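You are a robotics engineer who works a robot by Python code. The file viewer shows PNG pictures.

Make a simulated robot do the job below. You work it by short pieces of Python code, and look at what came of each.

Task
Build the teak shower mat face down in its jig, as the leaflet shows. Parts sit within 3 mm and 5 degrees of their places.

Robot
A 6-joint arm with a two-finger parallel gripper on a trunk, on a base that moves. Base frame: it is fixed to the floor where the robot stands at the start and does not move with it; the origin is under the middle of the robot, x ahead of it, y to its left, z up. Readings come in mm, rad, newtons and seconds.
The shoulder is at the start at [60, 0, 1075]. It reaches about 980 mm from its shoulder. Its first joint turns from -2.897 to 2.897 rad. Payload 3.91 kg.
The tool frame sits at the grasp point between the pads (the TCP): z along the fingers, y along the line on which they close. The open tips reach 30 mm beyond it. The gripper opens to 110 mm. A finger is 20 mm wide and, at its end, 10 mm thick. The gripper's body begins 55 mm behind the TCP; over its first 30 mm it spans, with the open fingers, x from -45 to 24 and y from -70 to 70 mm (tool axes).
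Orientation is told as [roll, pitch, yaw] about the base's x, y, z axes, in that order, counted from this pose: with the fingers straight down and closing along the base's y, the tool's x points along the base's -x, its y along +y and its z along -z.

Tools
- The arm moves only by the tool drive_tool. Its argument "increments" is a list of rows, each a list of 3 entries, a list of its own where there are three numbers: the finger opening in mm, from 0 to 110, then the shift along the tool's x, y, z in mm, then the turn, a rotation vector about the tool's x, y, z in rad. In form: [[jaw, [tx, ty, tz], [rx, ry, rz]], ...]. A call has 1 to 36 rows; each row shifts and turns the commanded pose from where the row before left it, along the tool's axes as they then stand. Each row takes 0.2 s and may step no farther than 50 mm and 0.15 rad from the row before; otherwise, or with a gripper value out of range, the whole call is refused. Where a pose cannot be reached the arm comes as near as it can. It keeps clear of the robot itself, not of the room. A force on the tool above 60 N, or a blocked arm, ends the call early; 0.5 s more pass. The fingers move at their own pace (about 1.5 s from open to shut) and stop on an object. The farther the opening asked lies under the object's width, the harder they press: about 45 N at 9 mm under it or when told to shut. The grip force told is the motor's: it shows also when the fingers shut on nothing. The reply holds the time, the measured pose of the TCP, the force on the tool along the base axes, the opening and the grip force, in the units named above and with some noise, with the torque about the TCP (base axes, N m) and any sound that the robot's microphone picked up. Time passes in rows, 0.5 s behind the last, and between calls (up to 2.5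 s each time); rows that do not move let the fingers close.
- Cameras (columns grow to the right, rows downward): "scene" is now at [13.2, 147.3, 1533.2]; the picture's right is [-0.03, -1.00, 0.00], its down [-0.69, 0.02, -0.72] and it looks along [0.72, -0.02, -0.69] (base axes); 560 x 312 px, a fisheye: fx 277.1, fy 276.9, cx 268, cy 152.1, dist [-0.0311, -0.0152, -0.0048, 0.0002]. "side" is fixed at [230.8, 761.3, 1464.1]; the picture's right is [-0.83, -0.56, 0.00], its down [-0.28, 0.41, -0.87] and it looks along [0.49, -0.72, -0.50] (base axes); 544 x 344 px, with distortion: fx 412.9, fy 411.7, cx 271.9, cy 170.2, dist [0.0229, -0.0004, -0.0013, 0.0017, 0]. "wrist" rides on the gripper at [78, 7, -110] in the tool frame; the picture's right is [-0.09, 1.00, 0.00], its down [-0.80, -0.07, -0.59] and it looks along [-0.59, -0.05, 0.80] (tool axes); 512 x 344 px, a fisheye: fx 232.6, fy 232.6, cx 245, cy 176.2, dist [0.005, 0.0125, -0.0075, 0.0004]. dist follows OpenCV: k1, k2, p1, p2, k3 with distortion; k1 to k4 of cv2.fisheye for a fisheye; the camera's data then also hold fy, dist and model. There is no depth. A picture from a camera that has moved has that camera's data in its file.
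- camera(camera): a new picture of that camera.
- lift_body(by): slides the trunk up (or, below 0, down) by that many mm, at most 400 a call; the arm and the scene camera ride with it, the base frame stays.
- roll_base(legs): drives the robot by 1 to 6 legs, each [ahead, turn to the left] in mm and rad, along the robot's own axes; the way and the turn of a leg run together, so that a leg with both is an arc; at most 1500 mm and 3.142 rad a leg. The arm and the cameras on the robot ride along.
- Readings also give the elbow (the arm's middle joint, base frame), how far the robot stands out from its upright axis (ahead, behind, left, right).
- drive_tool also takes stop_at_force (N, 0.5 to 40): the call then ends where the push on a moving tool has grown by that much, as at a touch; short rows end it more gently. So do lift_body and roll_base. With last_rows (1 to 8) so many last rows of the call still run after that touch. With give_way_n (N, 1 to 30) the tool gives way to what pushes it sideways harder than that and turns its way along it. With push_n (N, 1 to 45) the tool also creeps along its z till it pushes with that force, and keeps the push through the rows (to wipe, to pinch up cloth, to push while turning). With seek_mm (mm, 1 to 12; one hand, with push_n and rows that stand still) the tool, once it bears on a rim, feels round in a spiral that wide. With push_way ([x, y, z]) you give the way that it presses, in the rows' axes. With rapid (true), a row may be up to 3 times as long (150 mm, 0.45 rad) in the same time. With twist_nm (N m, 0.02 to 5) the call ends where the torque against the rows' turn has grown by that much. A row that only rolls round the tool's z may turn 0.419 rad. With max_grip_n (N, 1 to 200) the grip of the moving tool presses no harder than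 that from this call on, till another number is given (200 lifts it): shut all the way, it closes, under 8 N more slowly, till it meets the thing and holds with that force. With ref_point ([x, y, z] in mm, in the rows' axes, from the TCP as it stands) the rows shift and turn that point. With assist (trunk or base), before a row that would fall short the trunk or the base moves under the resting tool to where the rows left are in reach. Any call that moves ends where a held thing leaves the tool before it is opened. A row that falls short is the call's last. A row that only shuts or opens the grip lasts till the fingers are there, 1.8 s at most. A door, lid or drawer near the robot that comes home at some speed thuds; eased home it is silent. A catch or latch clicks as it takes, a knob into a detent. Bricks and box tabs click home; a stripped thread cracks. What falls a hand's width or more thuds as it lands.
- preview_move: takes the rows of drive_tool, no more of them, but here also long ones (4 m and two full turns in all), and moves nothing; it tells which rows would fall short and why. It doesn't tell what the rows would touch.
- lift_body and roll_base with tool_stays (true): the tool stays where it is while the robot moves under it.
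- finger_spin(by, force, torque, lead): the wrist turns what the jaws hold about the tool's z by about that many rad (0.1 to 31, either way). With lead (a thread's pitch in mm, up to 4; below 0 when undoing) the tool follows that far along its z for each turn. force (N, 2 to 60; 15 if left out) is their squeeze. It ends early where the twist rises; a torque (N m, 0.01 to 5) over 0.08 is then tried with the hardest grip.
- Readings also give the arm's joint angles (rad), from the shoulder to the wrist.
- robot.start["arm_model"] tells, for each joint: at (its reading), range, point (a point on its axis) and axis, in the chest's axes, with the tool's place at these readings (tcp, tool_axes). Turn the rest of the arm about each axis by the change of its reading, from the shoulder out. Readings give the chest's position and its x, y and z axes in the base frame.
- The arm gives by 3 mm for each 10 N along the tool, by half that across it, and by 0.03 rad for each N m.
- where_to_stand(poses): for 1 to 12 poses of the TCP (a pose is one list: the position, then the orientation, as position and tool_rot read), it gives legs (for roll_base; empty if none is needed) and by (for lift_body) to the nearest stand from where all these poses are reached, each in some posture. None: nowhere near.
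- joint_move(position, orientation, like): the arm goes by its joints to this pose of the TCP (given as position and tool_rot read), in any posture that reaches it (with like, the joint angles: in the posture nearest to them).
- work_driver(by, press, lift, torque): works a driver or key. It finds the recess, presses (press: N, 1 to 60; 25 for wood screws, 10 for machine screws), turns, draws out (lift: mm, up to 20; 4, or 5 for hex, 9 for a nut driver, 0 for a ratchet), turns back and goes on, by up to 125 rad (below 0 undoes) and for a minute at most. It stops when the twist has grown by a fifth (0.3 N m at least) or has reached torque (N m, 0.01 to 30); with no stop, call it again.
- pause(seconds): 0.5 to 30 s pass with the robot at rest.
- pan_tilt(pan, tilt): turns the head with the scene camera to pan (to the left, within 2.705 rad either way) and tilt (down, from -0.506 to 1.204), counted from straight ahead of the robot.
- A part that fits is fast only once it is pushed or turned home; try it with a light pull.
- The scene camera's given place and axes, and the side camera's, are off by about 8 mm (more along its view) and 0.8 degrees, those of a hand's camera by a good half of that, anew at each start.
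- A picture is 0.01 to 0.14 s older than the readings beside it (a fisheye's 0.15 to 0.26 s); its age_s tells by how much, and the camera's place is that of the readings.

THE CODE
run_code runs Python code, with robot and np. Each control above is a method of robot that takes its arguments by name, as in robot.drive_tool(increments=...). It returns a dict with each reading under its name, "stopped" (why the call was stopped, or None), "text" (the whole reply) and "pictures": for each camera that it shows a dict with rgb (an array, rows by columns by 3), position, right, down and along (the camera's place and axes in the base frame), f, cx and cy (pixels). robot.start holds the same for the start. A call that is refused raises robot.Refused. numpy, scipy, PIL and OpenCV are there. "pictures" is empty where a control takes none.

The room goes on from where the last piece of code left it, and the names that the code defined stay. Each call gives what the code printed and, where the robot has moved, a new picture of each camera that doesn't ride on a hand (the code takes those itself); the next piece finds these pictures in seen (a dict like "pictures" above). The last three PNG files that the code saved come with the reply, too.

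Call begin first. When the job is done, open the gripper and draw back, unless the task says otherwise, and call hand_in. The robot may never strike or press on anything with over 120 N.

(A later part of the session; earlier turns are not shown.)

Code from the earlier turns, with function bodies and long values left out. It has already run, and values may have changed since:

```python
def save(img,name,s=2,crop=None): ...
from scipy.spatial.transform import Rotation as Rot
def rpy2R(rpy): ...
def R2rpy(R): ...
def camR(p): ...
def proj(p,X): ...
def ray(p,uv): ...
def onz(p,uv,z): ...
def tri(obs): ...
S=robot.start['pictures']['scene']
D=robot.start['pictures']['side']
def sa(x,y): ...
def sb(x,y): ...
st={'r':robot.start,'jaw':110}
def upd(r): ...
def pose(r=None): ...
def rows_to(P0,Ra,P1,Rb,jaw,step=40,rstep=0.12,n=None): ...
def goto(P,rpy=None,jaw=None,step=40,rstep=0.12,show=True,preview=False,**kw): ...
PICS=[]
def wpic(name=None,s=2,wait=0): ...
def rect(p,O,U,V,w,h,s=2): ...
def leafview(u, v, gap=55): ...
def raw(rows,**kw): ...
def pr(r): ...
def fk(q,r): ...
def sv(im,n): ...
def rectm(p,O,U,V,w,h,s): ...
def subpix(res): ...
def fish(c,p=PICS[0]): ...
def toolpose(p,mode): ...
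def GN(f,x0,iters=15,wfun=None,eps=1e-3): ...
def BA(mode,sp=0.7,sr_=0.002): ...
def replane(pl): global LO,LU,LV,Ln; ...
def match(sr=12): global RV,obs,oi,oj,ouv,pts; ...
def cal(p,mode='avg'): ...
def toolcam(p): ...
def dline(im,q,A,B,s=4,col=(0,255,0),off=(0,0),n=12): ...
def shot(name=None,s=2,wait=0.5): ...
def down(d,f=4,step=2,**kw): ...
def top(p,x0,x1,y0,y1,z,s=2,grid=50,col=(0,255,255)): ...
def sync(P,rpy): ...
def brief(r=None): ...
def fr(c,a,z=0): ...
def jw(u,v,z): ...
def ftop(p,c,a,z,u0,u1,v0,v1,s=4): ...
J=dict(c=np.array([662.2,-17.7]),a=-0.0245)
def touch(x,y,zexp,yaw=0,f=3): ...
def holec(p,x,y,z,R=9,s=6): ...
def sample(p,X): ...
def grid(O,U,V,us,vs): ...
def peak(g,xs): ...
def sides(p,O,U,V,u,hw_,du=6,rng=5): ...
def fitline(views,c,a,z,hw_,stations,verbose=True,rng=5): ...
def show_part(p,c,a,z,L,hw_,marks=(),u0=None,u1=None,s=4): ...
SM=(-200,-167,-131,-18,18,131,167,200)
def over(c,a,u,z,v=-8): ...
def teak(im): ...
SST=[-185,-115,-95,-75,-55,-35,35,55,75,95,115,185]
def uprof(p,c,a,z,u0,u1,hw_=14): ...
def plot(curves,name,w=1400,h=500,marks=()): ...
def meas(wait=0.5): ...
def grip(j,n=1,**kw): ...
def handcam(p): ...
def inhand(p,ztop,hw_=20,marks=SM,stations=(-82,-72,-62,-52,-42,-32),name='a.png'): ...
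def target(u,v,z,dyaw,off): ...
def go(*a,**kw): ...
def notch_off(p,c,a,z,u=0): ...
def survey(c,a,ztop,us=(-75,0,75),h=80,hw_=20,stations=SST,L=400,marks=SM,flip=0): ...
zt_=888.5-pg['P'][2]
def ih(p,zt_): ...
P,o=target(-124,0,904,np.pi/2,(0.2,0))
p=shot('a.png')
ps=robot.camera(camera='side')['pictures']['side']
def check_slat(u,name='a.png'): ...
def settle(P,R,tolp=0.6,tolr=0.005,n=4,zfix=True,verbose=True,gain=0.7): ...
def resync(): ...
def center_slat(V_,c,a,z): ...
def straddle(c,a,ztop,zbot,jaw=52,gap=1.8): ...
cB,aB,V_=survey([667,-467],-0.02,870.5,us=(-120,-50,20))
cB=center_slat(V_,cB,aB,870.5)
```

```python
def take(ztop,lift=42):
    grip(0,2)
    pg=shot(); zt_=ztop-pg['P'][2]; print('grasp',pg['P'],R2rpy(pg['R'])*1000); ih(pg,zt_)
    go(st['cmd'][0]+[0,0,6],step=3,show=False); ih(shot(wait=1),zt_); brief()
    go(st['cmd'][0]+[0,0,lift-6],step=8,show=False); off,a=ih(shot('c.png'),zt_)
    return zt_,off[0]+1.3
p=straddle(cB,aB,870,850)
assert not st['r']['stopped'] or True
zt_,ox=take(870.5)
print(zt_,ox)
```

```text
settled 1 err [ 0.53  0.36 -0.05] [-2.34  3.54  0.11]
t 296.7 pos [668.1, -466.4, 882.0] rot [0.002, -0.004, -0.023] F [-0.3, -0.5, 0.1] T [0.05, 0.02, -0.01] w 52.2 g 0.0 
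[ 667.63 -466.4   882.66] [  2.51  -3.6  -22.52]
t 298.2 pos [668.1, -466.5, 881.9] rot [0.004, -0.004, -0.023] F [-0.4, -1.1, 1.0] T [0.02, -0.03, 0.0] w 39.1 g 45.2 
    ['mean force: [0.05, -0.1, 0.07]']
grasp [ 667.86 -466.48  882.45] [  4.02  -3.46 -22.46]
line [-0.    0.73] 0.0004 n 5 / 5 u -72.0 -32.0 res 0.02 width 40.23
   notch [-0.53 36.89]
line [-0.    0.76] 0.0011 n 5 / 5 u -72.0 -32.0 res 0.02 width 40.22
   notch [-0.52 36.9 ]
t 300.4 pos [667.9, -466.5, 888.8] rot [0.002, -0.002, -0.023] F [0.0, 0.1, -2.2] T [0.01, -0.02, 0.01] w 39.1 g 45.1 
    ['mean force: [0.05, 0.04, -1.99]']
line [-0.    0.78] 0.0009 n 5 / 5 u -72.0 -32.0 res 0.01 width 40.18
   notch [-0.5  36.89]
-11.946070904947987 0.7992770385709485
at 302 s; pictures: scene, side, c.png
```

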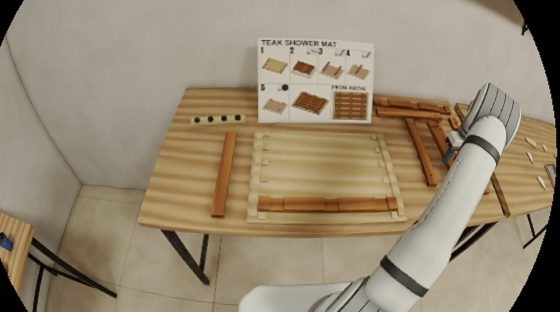

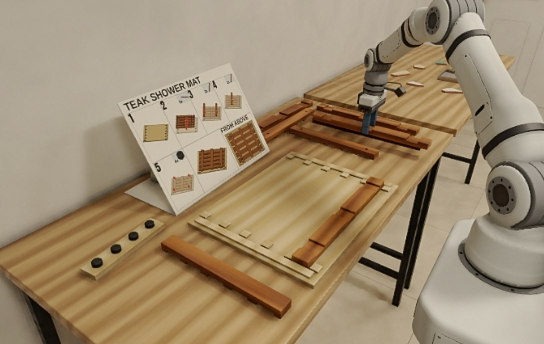

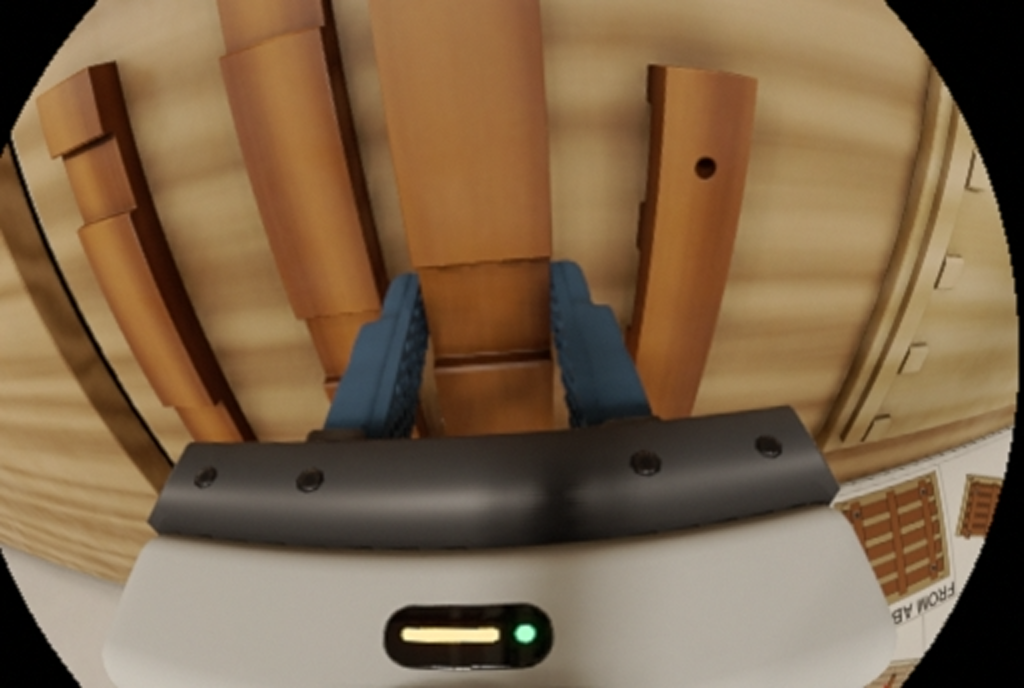

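```python
def put_slat(u,zt_,ox,dyaw=np.pi/2):
    zseat=862.2+20.5-zt_
    P,o=target(u,0,zseat+11,dyaw,(ox,0))
    go([P[0],P[1],st['cmd'][0][2]],o,step=10,rstep=0.04,show=False)
    p=settle([P[0],P[1],pose()[0][2]],o,1.5,0.006,n=2,zfix=False)
    go(st['cmd'][0]-[0,0,p['P'][2]-P[2]],step=3,show=False,stop_at_force=5)
    assert not st['r']['stopped']
    p=settle(P,o,0.6,0.004,n=4); ih(p,zt_)
    r=go(st['cmd'][0]-[0,0,14],step=1,stop_at_force=6,show=False)
    p=shot('c.png'); brief(); print('at',p['P'],R2rpy(p['R'])*1000,'want',P[:2],zseat)
    return p['P'][2]-zseat
go([660,-280,926],step=10,show=False)
go([640,-80,926],[0,0,J['a']+np.pi/2],step=10,rstep=0.04,show=False)
dz=put_slat(-62,zt_,0.5); print(dz)
```

```text
settled 0 err [-0.15  0.14  0.  ] [ 2.84 -4.58  1.56]
settled 4 err [-0.31  0.7  -0.52] [ 2.88 -4.76  2.61]
line [0.   0.94] 0.0056 n 5 / 5 u -72.0 -32.0 res 0.01 width 40.25
   notch [-0.55 37.04]
t 327.9 pos [599.4, -16.7, 894.0] rot [0.005, 0.001, 1.544] F [-0.3, 0.6, -2.2] T [-0.02, 0.03, -0.02] w 39.1 g 44.7 STOP: stopped in row 14: the force on the tool changed by as much as was asked; the commanded pose now lies on the row's line, as far along as the tool got
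t 328.4 pos [599.4, -16.7, 894.0] rot [0.005, 0.003, 1.544] F [0.0, 0.5, -1.6] T [0.0, -0.04, 0.02] w 39.1 g 44.9 
    ['mean force: [-0.07, -0.08, -1.59]']
at [600.7  -16.96 894.91] [   5.1     2.36 1544.04] want [600.21 -16.68] 894.646070904948
0.26720249950381003
at 328 s; pictures: scene, side, c.png
```

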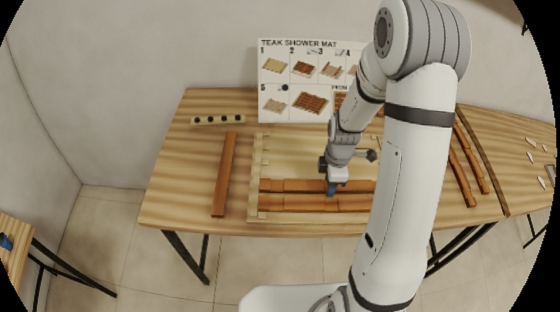

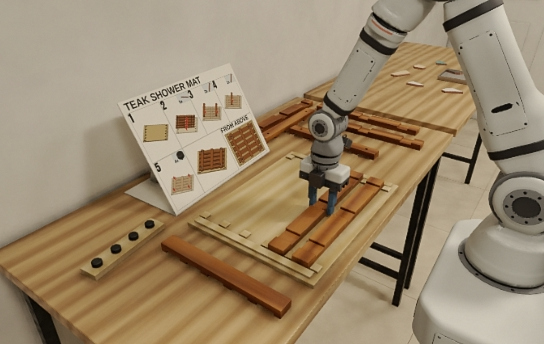

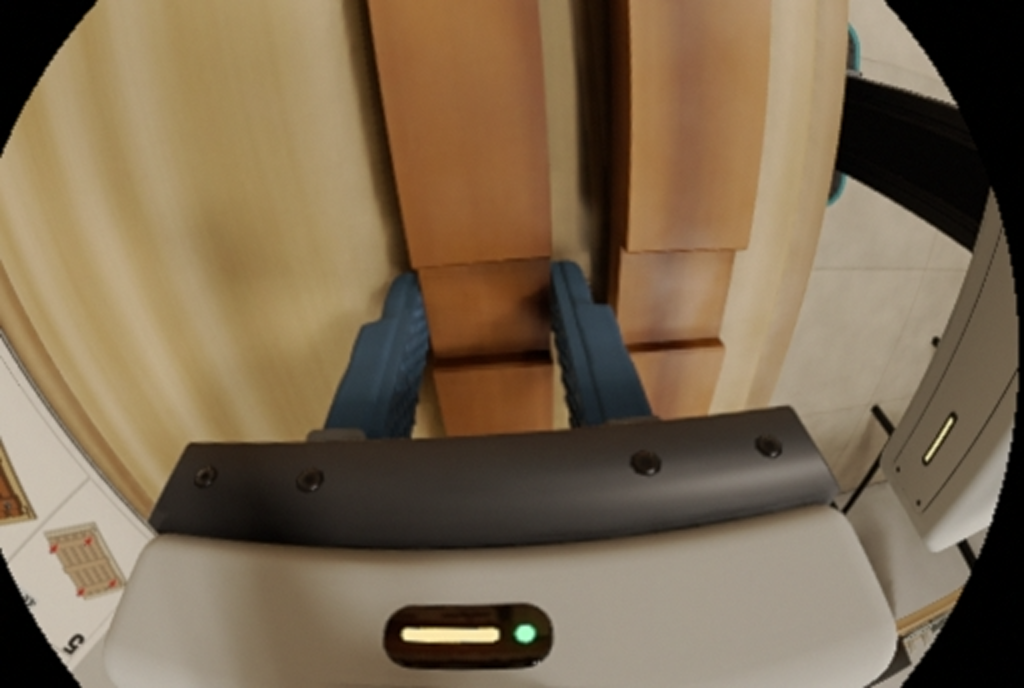

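```python
def release(jaw=50):
    go(st['cmd'][0]-[0,0,2],step=1)
    grip(jaw,2)
    go(st['cmd'][0]+[0,0,35],step=7,show=False)
release()
V_=check_slat(-62,'b.png')
go([600,100,990],show=False)
go([600,-480,970],[0,0,0],show=False); resync()
cC,aC,V_=survey([703,-531],0.0,870.5,us=(-130,-70,-15),h=70)
cC=center_slat(V_,cC,aC,870.5); print(cC,aC)
```

```text
t 328.8 pos [599.6, -16.8, 893.8] rot [0.005, 0.003, 1.544] F [-0.1, -0.4, 3.8] T [0.12, 0.0, 0.07] w 39.1 g 45.2 
t 330.0 pos [599.9, -16.7, 893.7] rot [0.005, 0.003, 1.544] F [-0.3, 0.3, 0.0] T [-0.02, -0.01, 0.03] w 50.3 g 0.1 
    ['mean force: [-0.06, 0.02, -0.23]']
line [600.82 -16.2 ] 1.5432 n 13 / 14 u -185.0 115.0 res 0.34 width 40.3
u off 0.5968314403411057 ang -0.0030546938348627872
 notch -150 46 [-0.87 37.23]
 notch 0 45 [-0.03 37.08]
 notch 150 25 [-0.27 36.96]
line [ 703.   -531.94] -0.0066 n 17 / 17 u -185.0 75.0 res 0.2 width 39.82
line [ 703.   -531.94] -0.0066 n 17 / 17 u -185.0 75.0 res 0.2 width 39.82
 notch -150 55 [ 0.12 36.88]
 notch 0 91 [-0.3  37.01]
[ 703.11 -531.94] -0.006599276768520098
at 346 s; pictures: scene, side, b.png, a.png
```

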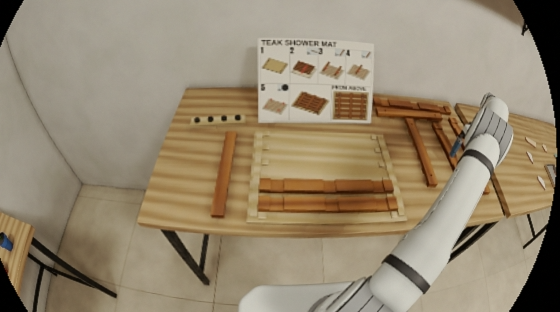

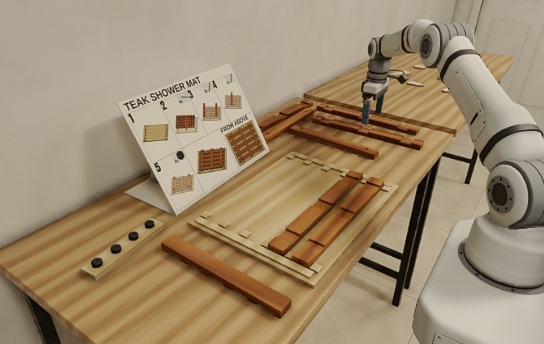

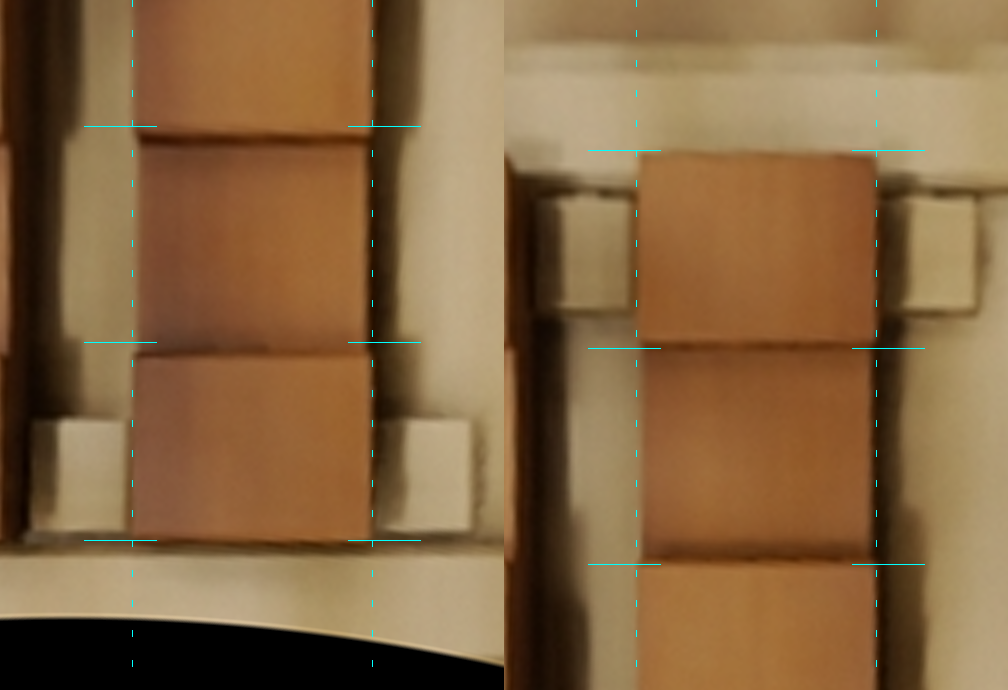

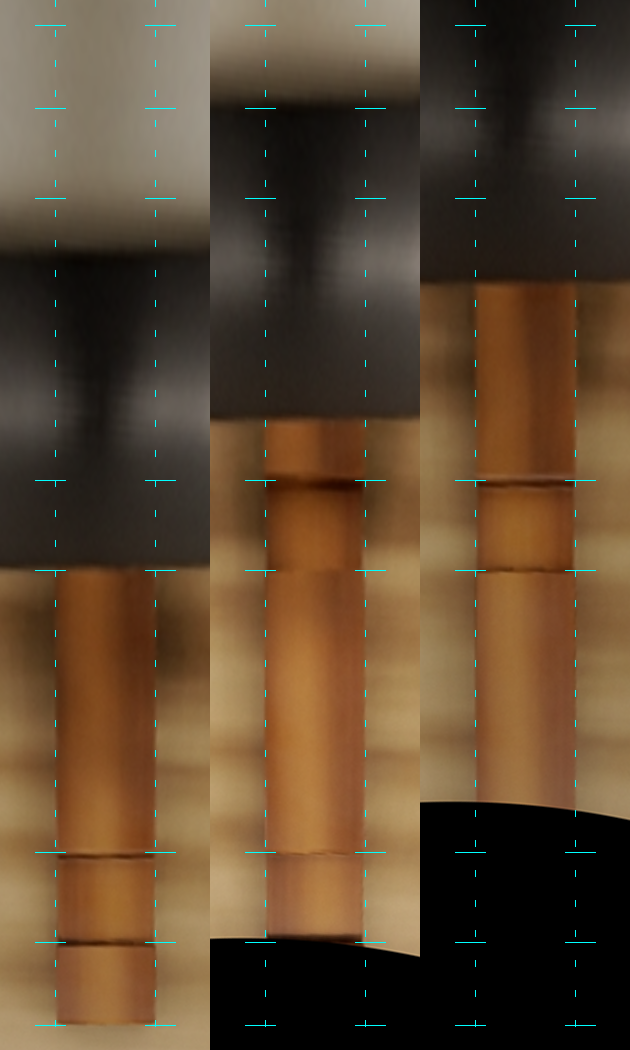

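```python
def can(P,o):
    P0,Ra=st['cmd']; print(P,robot.preview_move(increments=rows_to(P0,Ra,np.array(P,float),rpy2R(o),st['jaw']))['text'])
can([*cC,930],[0,0,aC]);can([*cC,881],[0,0,aC])
p=straddle(cC,aC,870,850,jaw=56)
print(st['r']['joint angles'])
zt_,ox=take(870.5,lift=44)
print(zt_,ox)
```

```text
[np.float64(703.1090004665326), np.float64(-531.9424515500613), 930] every row is in reach
[np.float64(703.1090004665326), np.float64(-531.9424515500613), 881] every row is in reach
settled 1 err [ 0.35 -0.44  0.79] [ 1.86 -2.3   3.53]
t 351.0 pos [703.6, -531.2, 882.7] rot [-0.003, 0.001, -0.011] F [0.3, -0.5, 0.2] T [-0.01, 0.02, -0.01] w 56.0 g 0.0 
[ 703.42 -531.06  882.55] [-1.58  1.76 -9.36]
[0.812, 1.145, 0.0, 0.85, -0.002, 1.147, -0.799]
t 352.5 pos [703.4, -531.4, 882.5] rot [-0.003, 0.001, -0.011] F [-0.9, -0.6, 0.8] T [0.0, -0.08, 0.02] w 39.3 g 44.8 
    ['mean force: [0.33, 0.04, 0.43]']
grasp [ 703.21 -531.21  882.35] [-2.07  1.79 -9.3 ]
line [0.   0.67] 0.0031 n 5 / 5 u -72.0 -32.0 res 0.01 width 39.98
   notch [-0.81 36.99]
line [-0.    0.71] 0.0037 n 5 / 5 u -72.0 -32.0 res 0.02 width 39.97
   notch [-0.83 37.04]
t 354.9 pos [702.6, -530.8, 889.4] rot [-0.003, 0.001, -0.011] F [-0.3, 0.6, -2.5] T [-0.01, 0.0, 0.03] w 39.3 g 44.9 
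    ['mean force: [0.19, 0.09, -1.74]']
line [-0.    0.69] 0.0034 n 5 / 5 u -72.0 -32.0 res 0.01 width 39.94
   notch [-0.83 37.01]
-11.85084627178719 0.47418489914135553
at 357 s; pictures: scene, side, c.png
```

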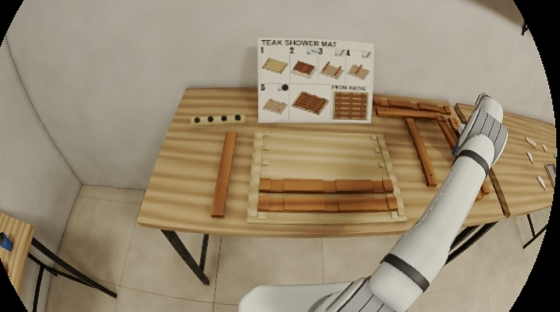

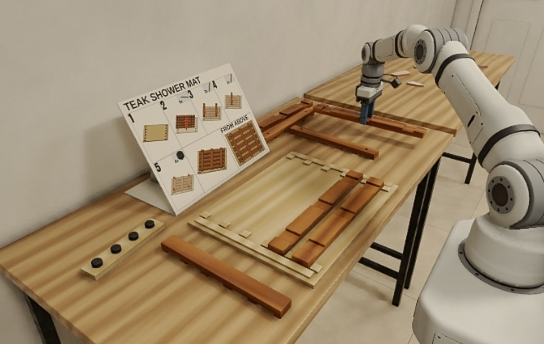

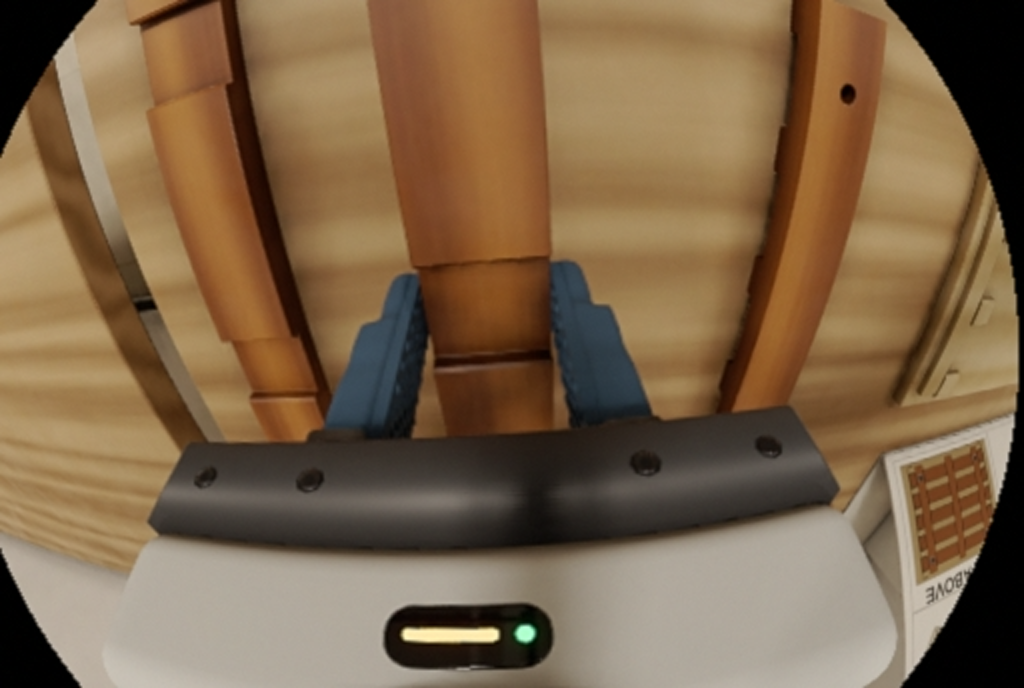

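```python
go([660,-280,928],step=10,show=False)
go([655,-80,928],[0,0,J['a']+np.pi/2],step=10,rstep=0.04,show=False)
dz=put_slat(0,zt_,0.2); print(dz)
if abs(dz)<1.5:
    release(); V_=check_slat(0,'b.png'); go([620,100,990],show=False); go([620,-200,1000],[0,0,0],show=False); resync()
print(robot.where_to_stand(poses=[[1010,-480,882,0,0,-1.57],[1010,-480,950,0,0,-1.57],[747,-640,882,0,0,0],[786,-20,894,0,0,1.55],[724,-20,894,0,0,1.55]])['text'])
```

```text
settled 1 err [-1.03  0.71  0.  ] [ 4.02 -1.09  3.31]
settled 4 err [0.29 0.92 0.35] [ 3.3  -1.38  2.87]
line [0.   0.79] 0.0051 n 5 / 5 u -72.0 -32.0 res 0.01 width 39.86
   notch [ 0.23 39.43]
t 383.8 pos [661.4, -19.0, 894.3] rot [0.0, 0.004, 1.544] F [-0.3, -1.0, 2.9] T [-0.13, -0.04, -0.12] w 39.3 g 44.9 
    ['mean force: [-0.19, -0.27, 3.04]']
at [661.61 -18.51 894.12] [   0.39    3.67 1543.18] want [662.2 -17.9] 894.5508462717872
-0.4354697238444487
t 384.3 pos [661.4, -19.0, 894.3] rot [0.0, 0.004, 1.544] F [-0.4, -1.8, 7.6] T [-0.18, 0.03, -0.15] w 39.3 g 44.8 
t 385.9 pos [661.4, -17.7, 893.6] rot [0.002, 0.004, 1.544] F [-0.2, 0.4, 0.0] T [0.03, 0.0, -0.03] w 50.4 g 0.0 
    ['mean force: [-0.14, -0.12, -0.6]']
line [661.61 -17.69] 1.5447 n 14 / 14 u -185.0 185.0 res 0.22 width 40.2
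u off -0.5917595662319856 ang -0.001587396459802548
 notch -150 47 [-2.84 37.23]
 notch 0 44 [-1.87 37.02]
 notch 150 26 [-1.85 37.38]
legs: [[0.0, -0.644], [375.0, 0.0], [0.0, 0.644]]
by: 100.0
at 398 s; pictures: scene, side, c.png, b.png
```

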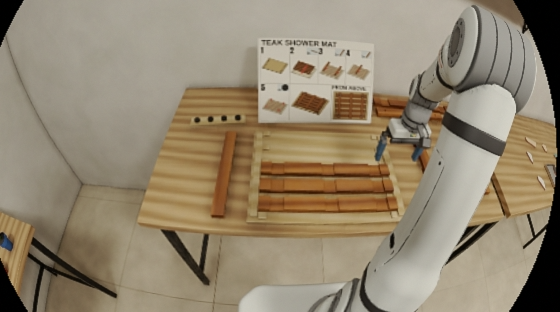

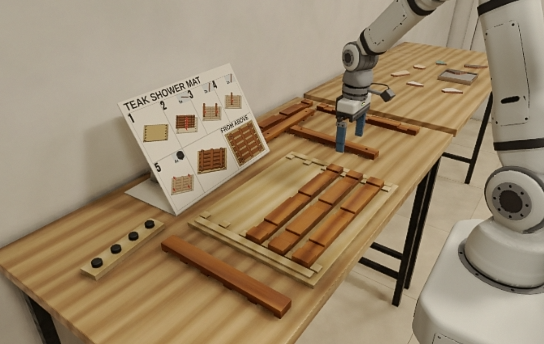

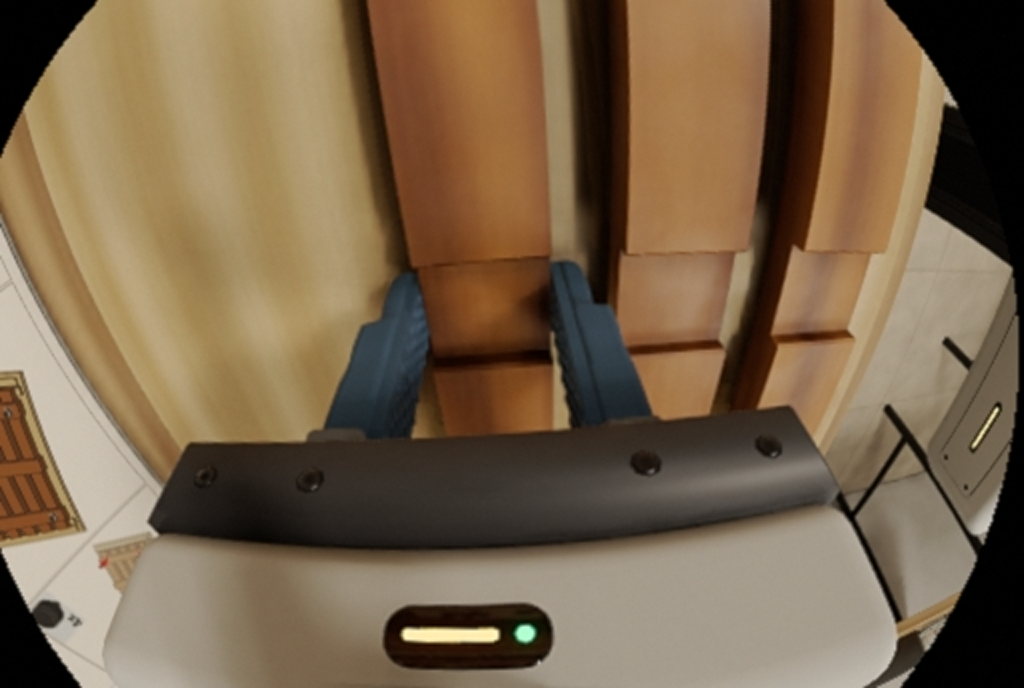

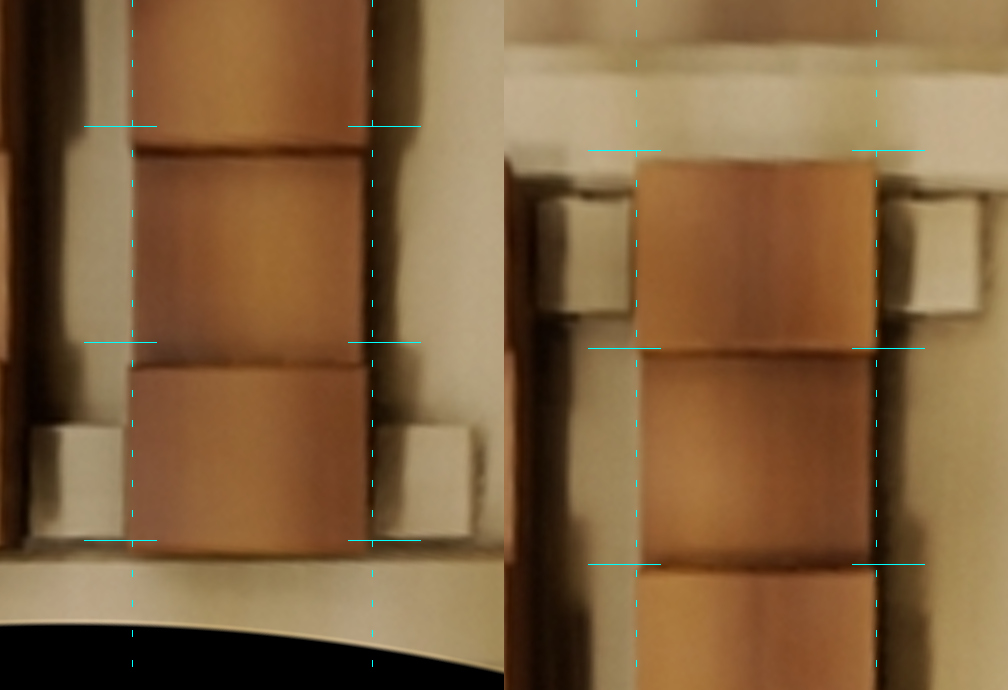

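```python
print(st['r']['joint angles'],st['r']['stands out'])
go([480,-300,1050],[0,0,0],show=False)
go([480,-300,1050],[0,0,1.5],show=False); go([480,-300,1050],[0,-0.2,2.2],show=False)
pa=shot('a.png',2.5); print(st['r']['joint angles'],st['r']['stands out'])
go([350,-450,1000],[0,-0.4,1.9],show=False)
pb=shot('b.png',2.5); print(st['r']['joint angles'],st['r']['stands out'])
go([300,-450,1000],[0,-0.3,0.3],show=False)
pc=shot('c.png',2.5); print(st['r']['joint angles'],st['r']['stands out'])
```

```text
[0.447, 0.356, 0.0, 1.99, 0.005, 0.796, -0.449] [538.0, 260.0, 263.0, 271.0]
[0.824, 0.255, 0.0, 1.99, 0.019, 1.087, -3.011] [425.0, 260.0, 263.0, 412.0]
Traceback (most recent call last):
  File "code41", line 6, in <module>
    go([350,-450,1000],[0,-0.4,1.9],show=False)
    ~~^^^^^^^^^^^^^^^^^^^^^^^^^^^^^^^^^^^^^^^^^
  File "code30", line 7, in go
    r=_go(*a,**kw)
  File "code20", line 11, in go
    if 'every row is in reach' not in t: raise RuntimeError(t)
                                         ^^^^^^^^^^^^^^^^^^^^^
RuntimeError: would fall short: row 1, 3, 5 (row 1: joint 6 at its end (1 is at the shoulder); short by 13.0 mm and 0.017 rad; no clear posture reaches the last pose from here; it does with the base 100.0 mm ahead and 0.0 to the left; it does with the tool turned by [0.07, -0.227, -0.105] rad about the base axes; with assist the robot looks for a place from which the rows are in reach)
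at 404 s; pictures: scene, side, a.png
```

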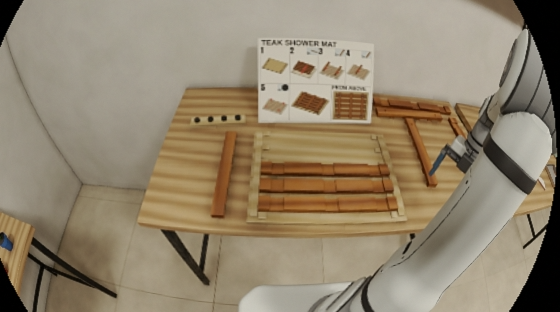

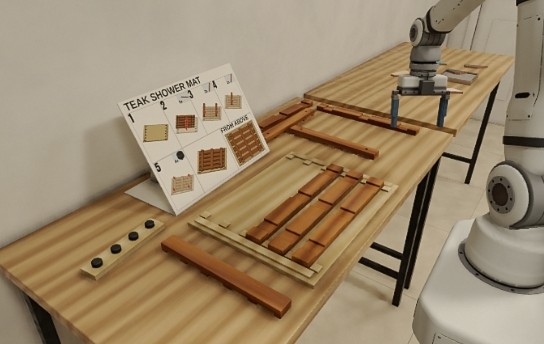

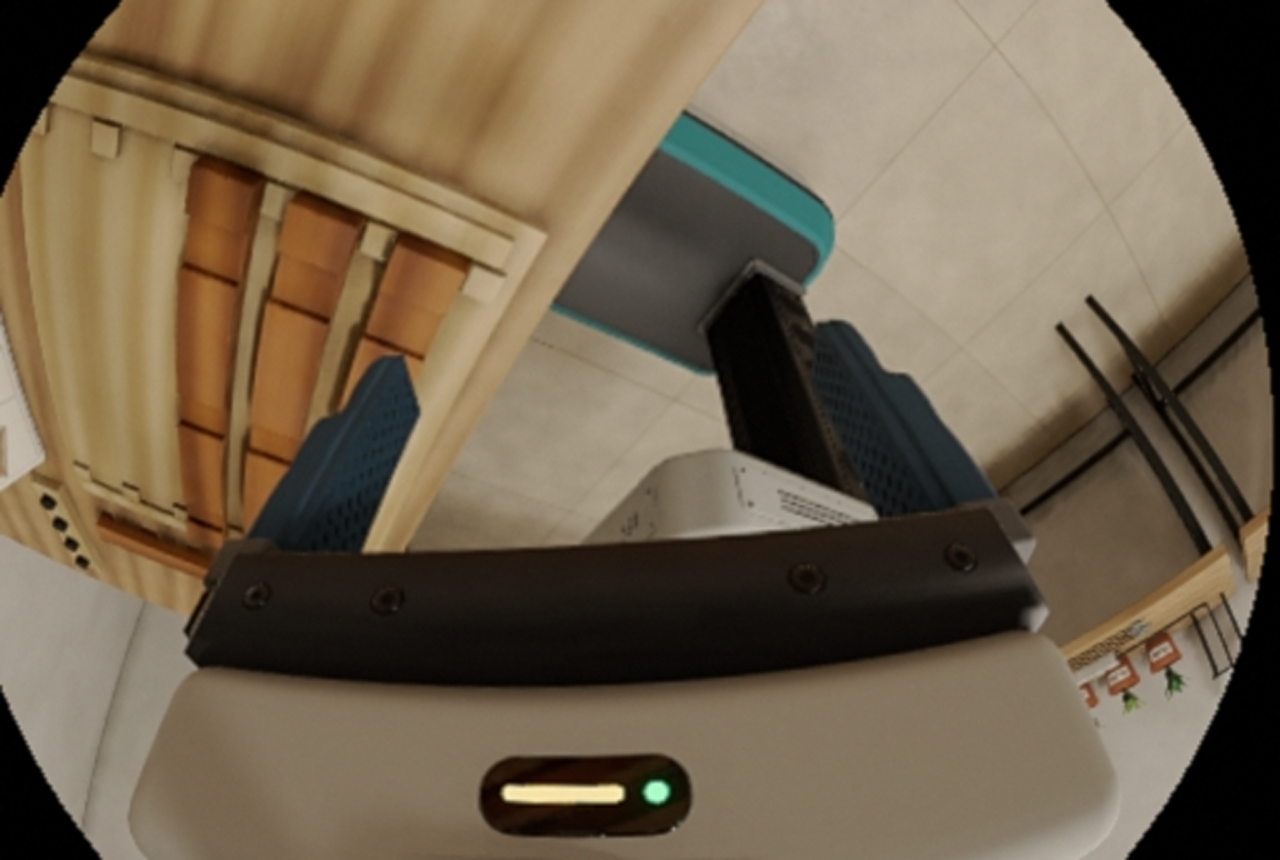

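```python
def find(P): 
    c=[p for p in PICS if np.linalg.norm(p['tcp'][0]-P)<3]; return cal(c[-1])
q1,q2,q3=find([538.6,-13.7,894.8]),find([599.4,-16.7,894]),find([661.4,-19,894.3])
print('led',tri([(q1,np.array([883,453])/2),(q2,np.array([940,439])/2),(q3,np.array([986,428])/2)]))
print('screw',tri([(q1,np.array([862,522])/2),(q2,np.array([918,503])/2),(q3,np.array([965,488])/2)]))
def onx(p,uv,x):
    d=ray(p,uv); t=(x-p['position'][0])/d[:,0]; return p['position']+d*t[:,None]
print(onx(q2,[[880/2,462/2],[932/2,550/2],[1000/2,215/2]],300))
# table legs feet on the floor
print('legs scene',onz(S,[[207,286],[416,268],[424,264]],0))
print('legs side',onz(D,[[396,305],[406,287],[467,183]],0))
print('base',onz(pa,[[683/2.5,112/2.5],[830/2.5,215/2.5],[553/2.5,310/2.5],[712/2.5,372/2.5]],200))
save(seen['side']['rgb'],'a.png',3)
```

```text
led (array([313.87, 109.65, 874.14]), [array([0.2, 0.7]), array([-0.1, -0.1]), array([-0. , -0.5])])
screw (array([311.09, 162.24, 889.31]), [array([0. , 0.2]), array([0.1, 0.1]), array([-0.1, -0.2])])
[[300.   184.34 831.46]
 [300.   183.77 921.41]
 [300.   -34.06 839.28]]
legs scene [[ 510.88  481.15    0.  ]
 [ 512.83 -809.64    0.  ]
 [ 527.83 -879.93    0.  ]]
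legs side [[  511.86  -652.38     0.  ]
 [  510.67  -786.47     0.  ]
 [  485.33 -1951.07     0.  ]]
base [[ 278.48 -226.98  200.  ]
 [ -57.01 -216.51  200.  ]
 [ 280.92  228.66  200.  ]
 [ -91.61  209.74  200.  ]]
at 404 s; pictures: a.png
```

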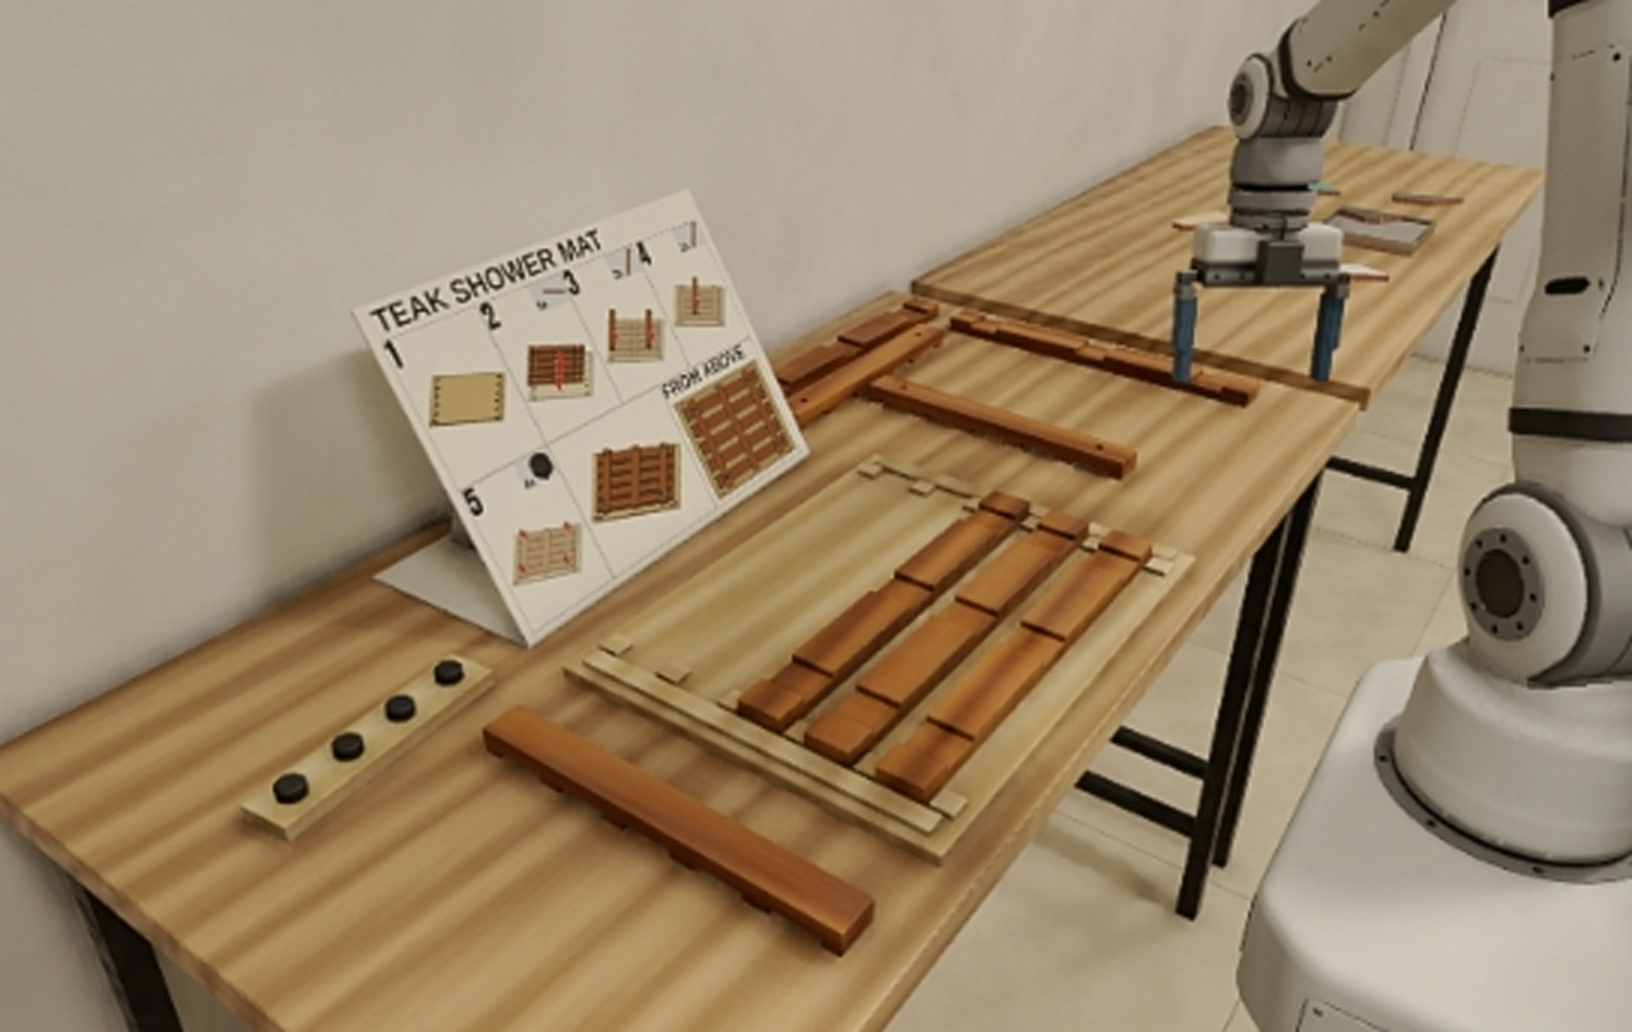

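```python
go([480,-300,1080],[0,0,1.0],show=False)
go([540,-60,1100],[0,0,0],show=False)
r=upd(robot.roll_base(legs=[[0,-np.pi/2],[330,0],[0,np.pi/2]])); print(r['text'])
```

```text
t: 420.0
position: [551.8, -400.8, 1097.3]
tool_rot: [-0.007, 0.004, -0.027]
ft_force: [0.4, -0.4, 0.4]
wrist_torque: [-0.06, -0.03, -0.03]
width: 109.7
grip_force: 0.0
joint angles: [0.168, -0.03, 0.0, 2.187, -0.009, 0.988, -0.136]
elbow: [229.7, -343.5, 1475.2]
trunk travel left (down, up): [-500.0, 110.0]
robot x, y, heading: [142.2, -341.6, -0.007]
stands out: [459.0, 260.0, 263.0, 263.0]
chest position: [142.7, -340.6, 1074.1]
chest axes: [[1.0, -0.0009, 0.0002], [0.0009, 1.0, -0.0001], [-0.0002, 0.0001, 1.0]]
head pan, tilt: [0.002, 0.848]
at 420 s; pictures: scene, side
```

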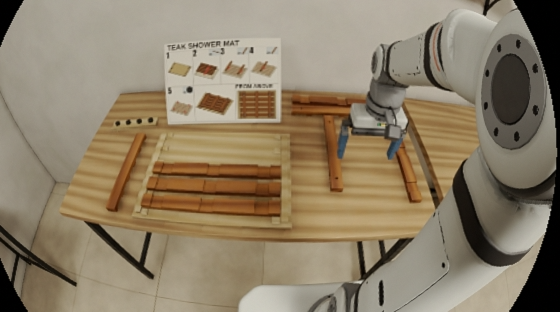

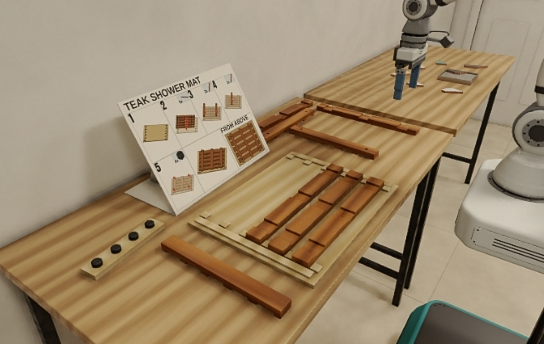

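```python
r=upd(robot.roll_base(legs=[[108,0]])); print(r['text'])
sync([700,-420,1060],[0,0,0]); brief()
go([900,-460,1030],[0,0,0],jaw=110); p=shot('b.png',2.5)
sv(top(p,800,1120,-760,-200,871,2.5,50),'a.png')
```

```text
t: 421.8
position: [661.4, -395.7, 1097.5]
tool_rot: [-0.006, 0.005, -0.022]
ft_force: [-0.1, 0.0, -0.1]
wrist_torque: [0.01, -0.02, -0.04]
width: 109.7
grip_force: 0.1
joint angles: [0.168, -0.03, 0.0, 2.187, -0.009, 0.988, -0.136]
elbow: [339.3, -339.5, 1478.7]
trunk travel left (down, up): [-500.0, 110.0]
robot x, y, heading: [251.0, -336.8, 0.008]
stands out: [459.0, 260.0, 263.0, 263.0]
chest position: [253.0, -337.7, 1074.9]
chest axes: [[1.0, 0.0047, 0.0004], [-0.0047, 1.0, 0.0], [-0.0004, 0.0, 1.0]]
head pan, tilt: [0.002, 0.848]
t 422.8 pos [700.0, -419.9, 1058.7] rot [0.002, 0.002, -0.002] F [-0.9, -0.1, 0.9] T [0.01, -0.02, -0.01] w 109.7 g 0.1 
t 424.4 pos [898.8, -462.2, 1028.8] rot [0.002, 0.002, -0.002] F [-0.4, -0.9, 0.4] T [-0.01, -0.01, -0.03] w 109.7 g 0.0
at 425 s; pictures: scene, side, b.png, a.png
```

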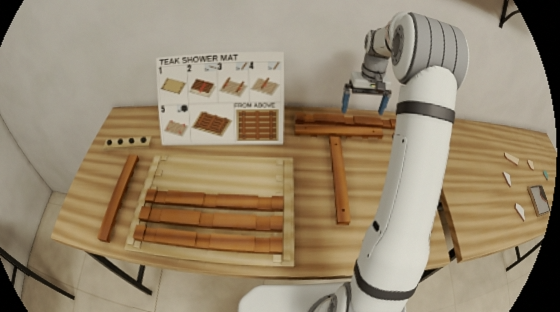

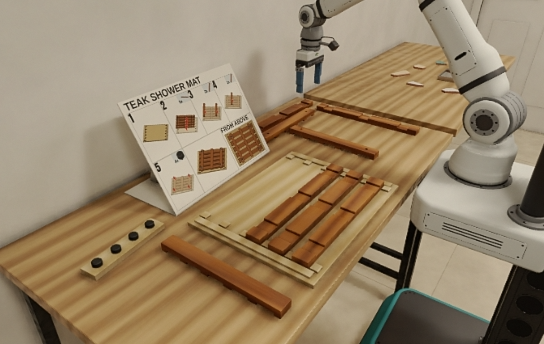

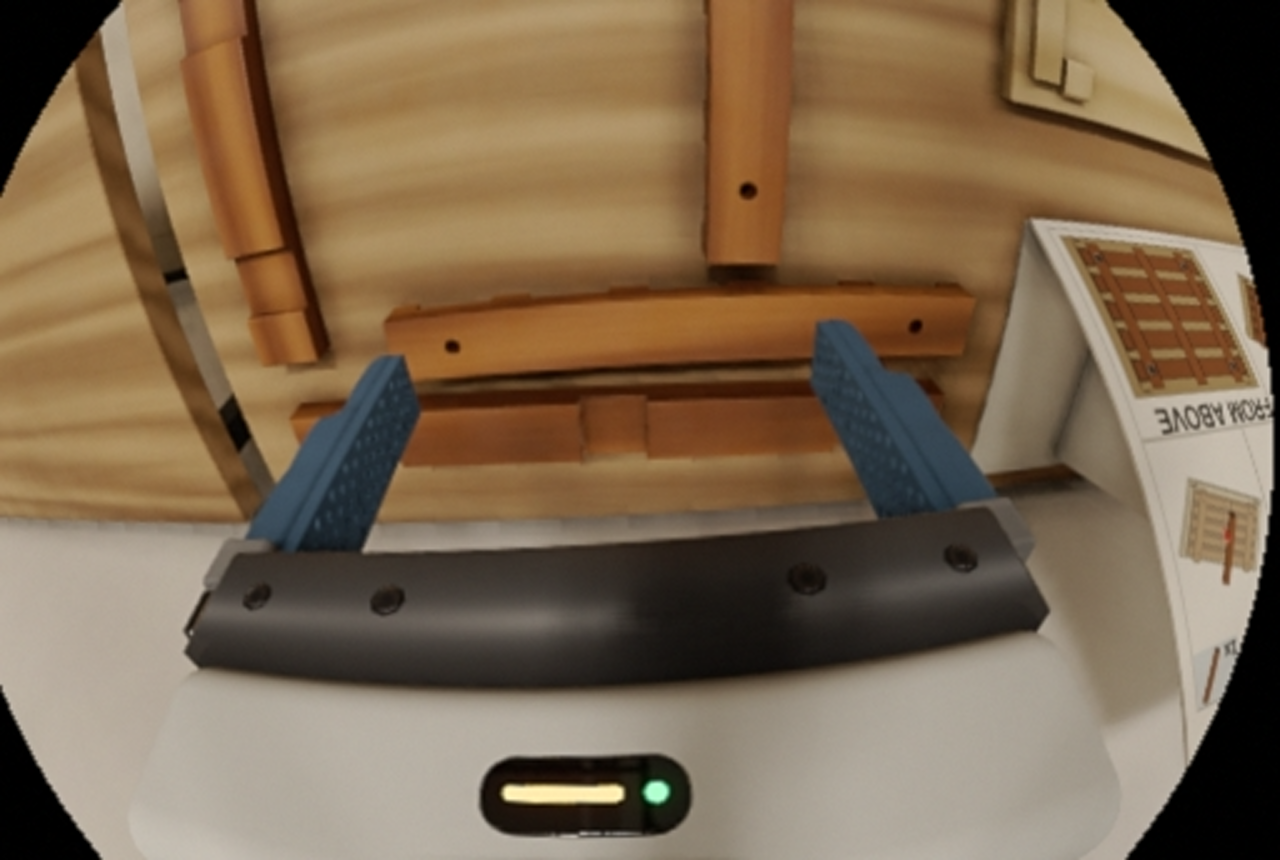

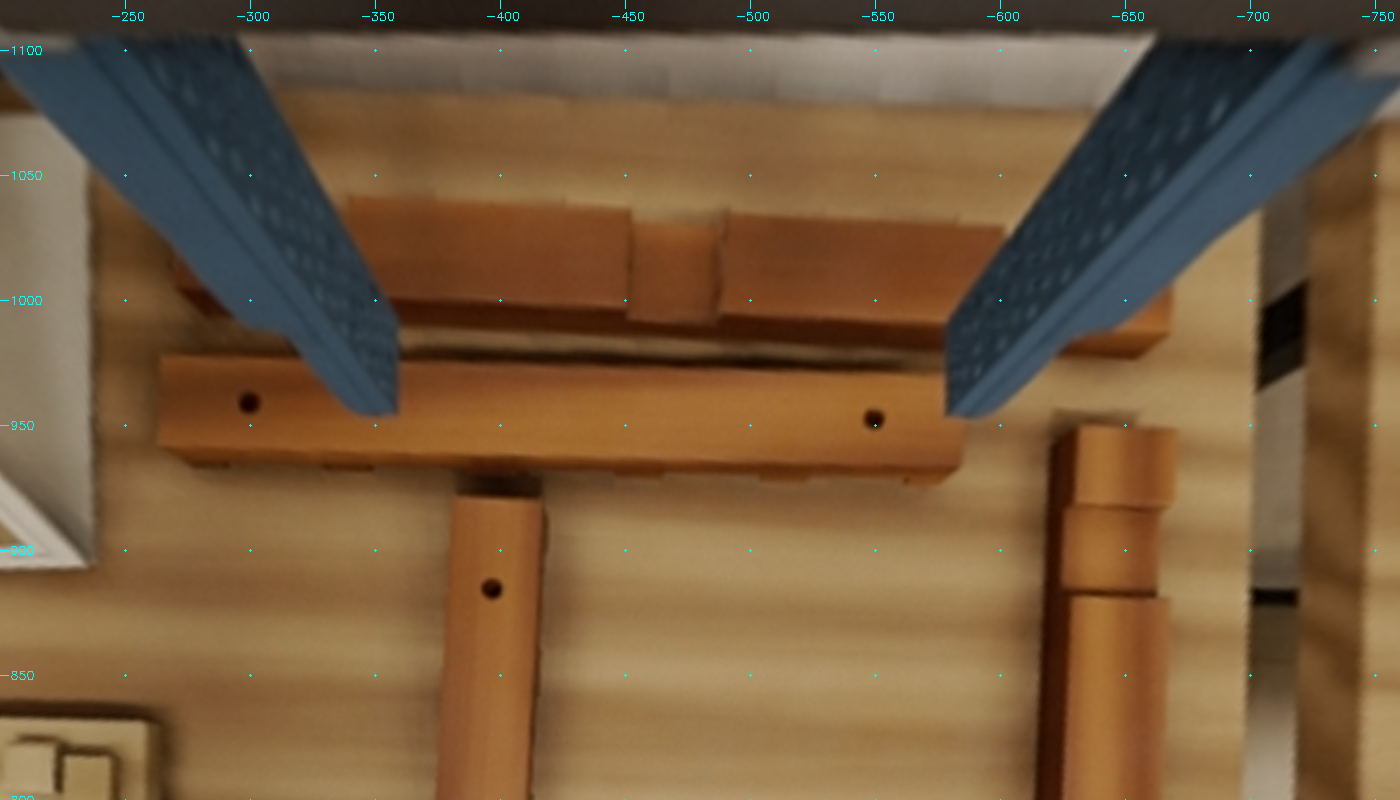

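```python
go([720,-600,980],[0,0,0],show=False)
cD,aD,V_=survey([747,-640],-0.045,870.5,us=(-110,-40,30,120))
cD=center_slat(V_,cD,aD,870.5); print(cD,aD)
p=straddle(cD,aD,870,850,jaw=56)
zt_,ox=take(870.5,lift=44)
print(zt_,ox)
```

```text
line [ 746.87 -642.95] -0.0394 n 25 / 25 u -185.0 185.0 res 0.27 width 39.89
line [ 746.87 -642.95] -0.0394 n 25 / 25 u -185.0 185.0 res 0.27 width 39.89
 notch -150 35 [ 2.92 37.04]
 notch 0 116 [ 1.11 36.96]
 notch 0 45 [ 2.16 36.81]
 notch 150 105 [ 3.08 37.26]
[ 749.61 -643.06] -0.03937483512348161
settled 0 err [-0.47  0.41 -0.93] [-2.86 -2.95  3.75]
t 437.0 pos [748.9, -644.3, 880.6] rot [0.004, 0.004, -0.043] F [0.2, 1.2, 0.3] T [-0.01, -0.03, 0.0] w 56.6 g 0.1 
[ 749.06 -643.21  880.9 ] [  2.58   2.8  -42.67]
t 438.9 pos [749.3, -644.4, 880.9] rot [0.001, 0.007, -0.039] F [-0.3, 0.1, -0.1] T [0.01, 0.01, 0.0] w 39.4 g 44.9 
    ['mean force: [-0.06, -0.19, 0.01]']
grasp [ 749.49 -643.4   880.83] [  2.04   5.47 -40.56]
line [-0.    0.78] 0.0036 n 5 / 5 u -72.0 -32.0 res 0.01 width 39.97
   notch [-0.33 36.99]
line [-0.    0.82] 0.0042 n 5 / 5 u -72.0 -32.0 res 0.01 width 39.98
   notch [-0.32 36.98]
t 441.8 pos [749.6, -643.3, 886.7] rot [0.001, 0.002, -0.042] F [-0.2, -0.3, -2.1] T [-0.02, 0.0, 0.0] w 39.4 g 45.0 
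    ['mean force: [0.14, 0.22, -1.72]']
line [0.   0.82] 0.0041 n 5 / 5 u -72.0 -32.0 res 0.02 width 39.87
   notch [-0.31 36.96]
-10.334038806494846 0.9912877257900619
at 444 s; pictures: scene, side, a.png, c.png
```

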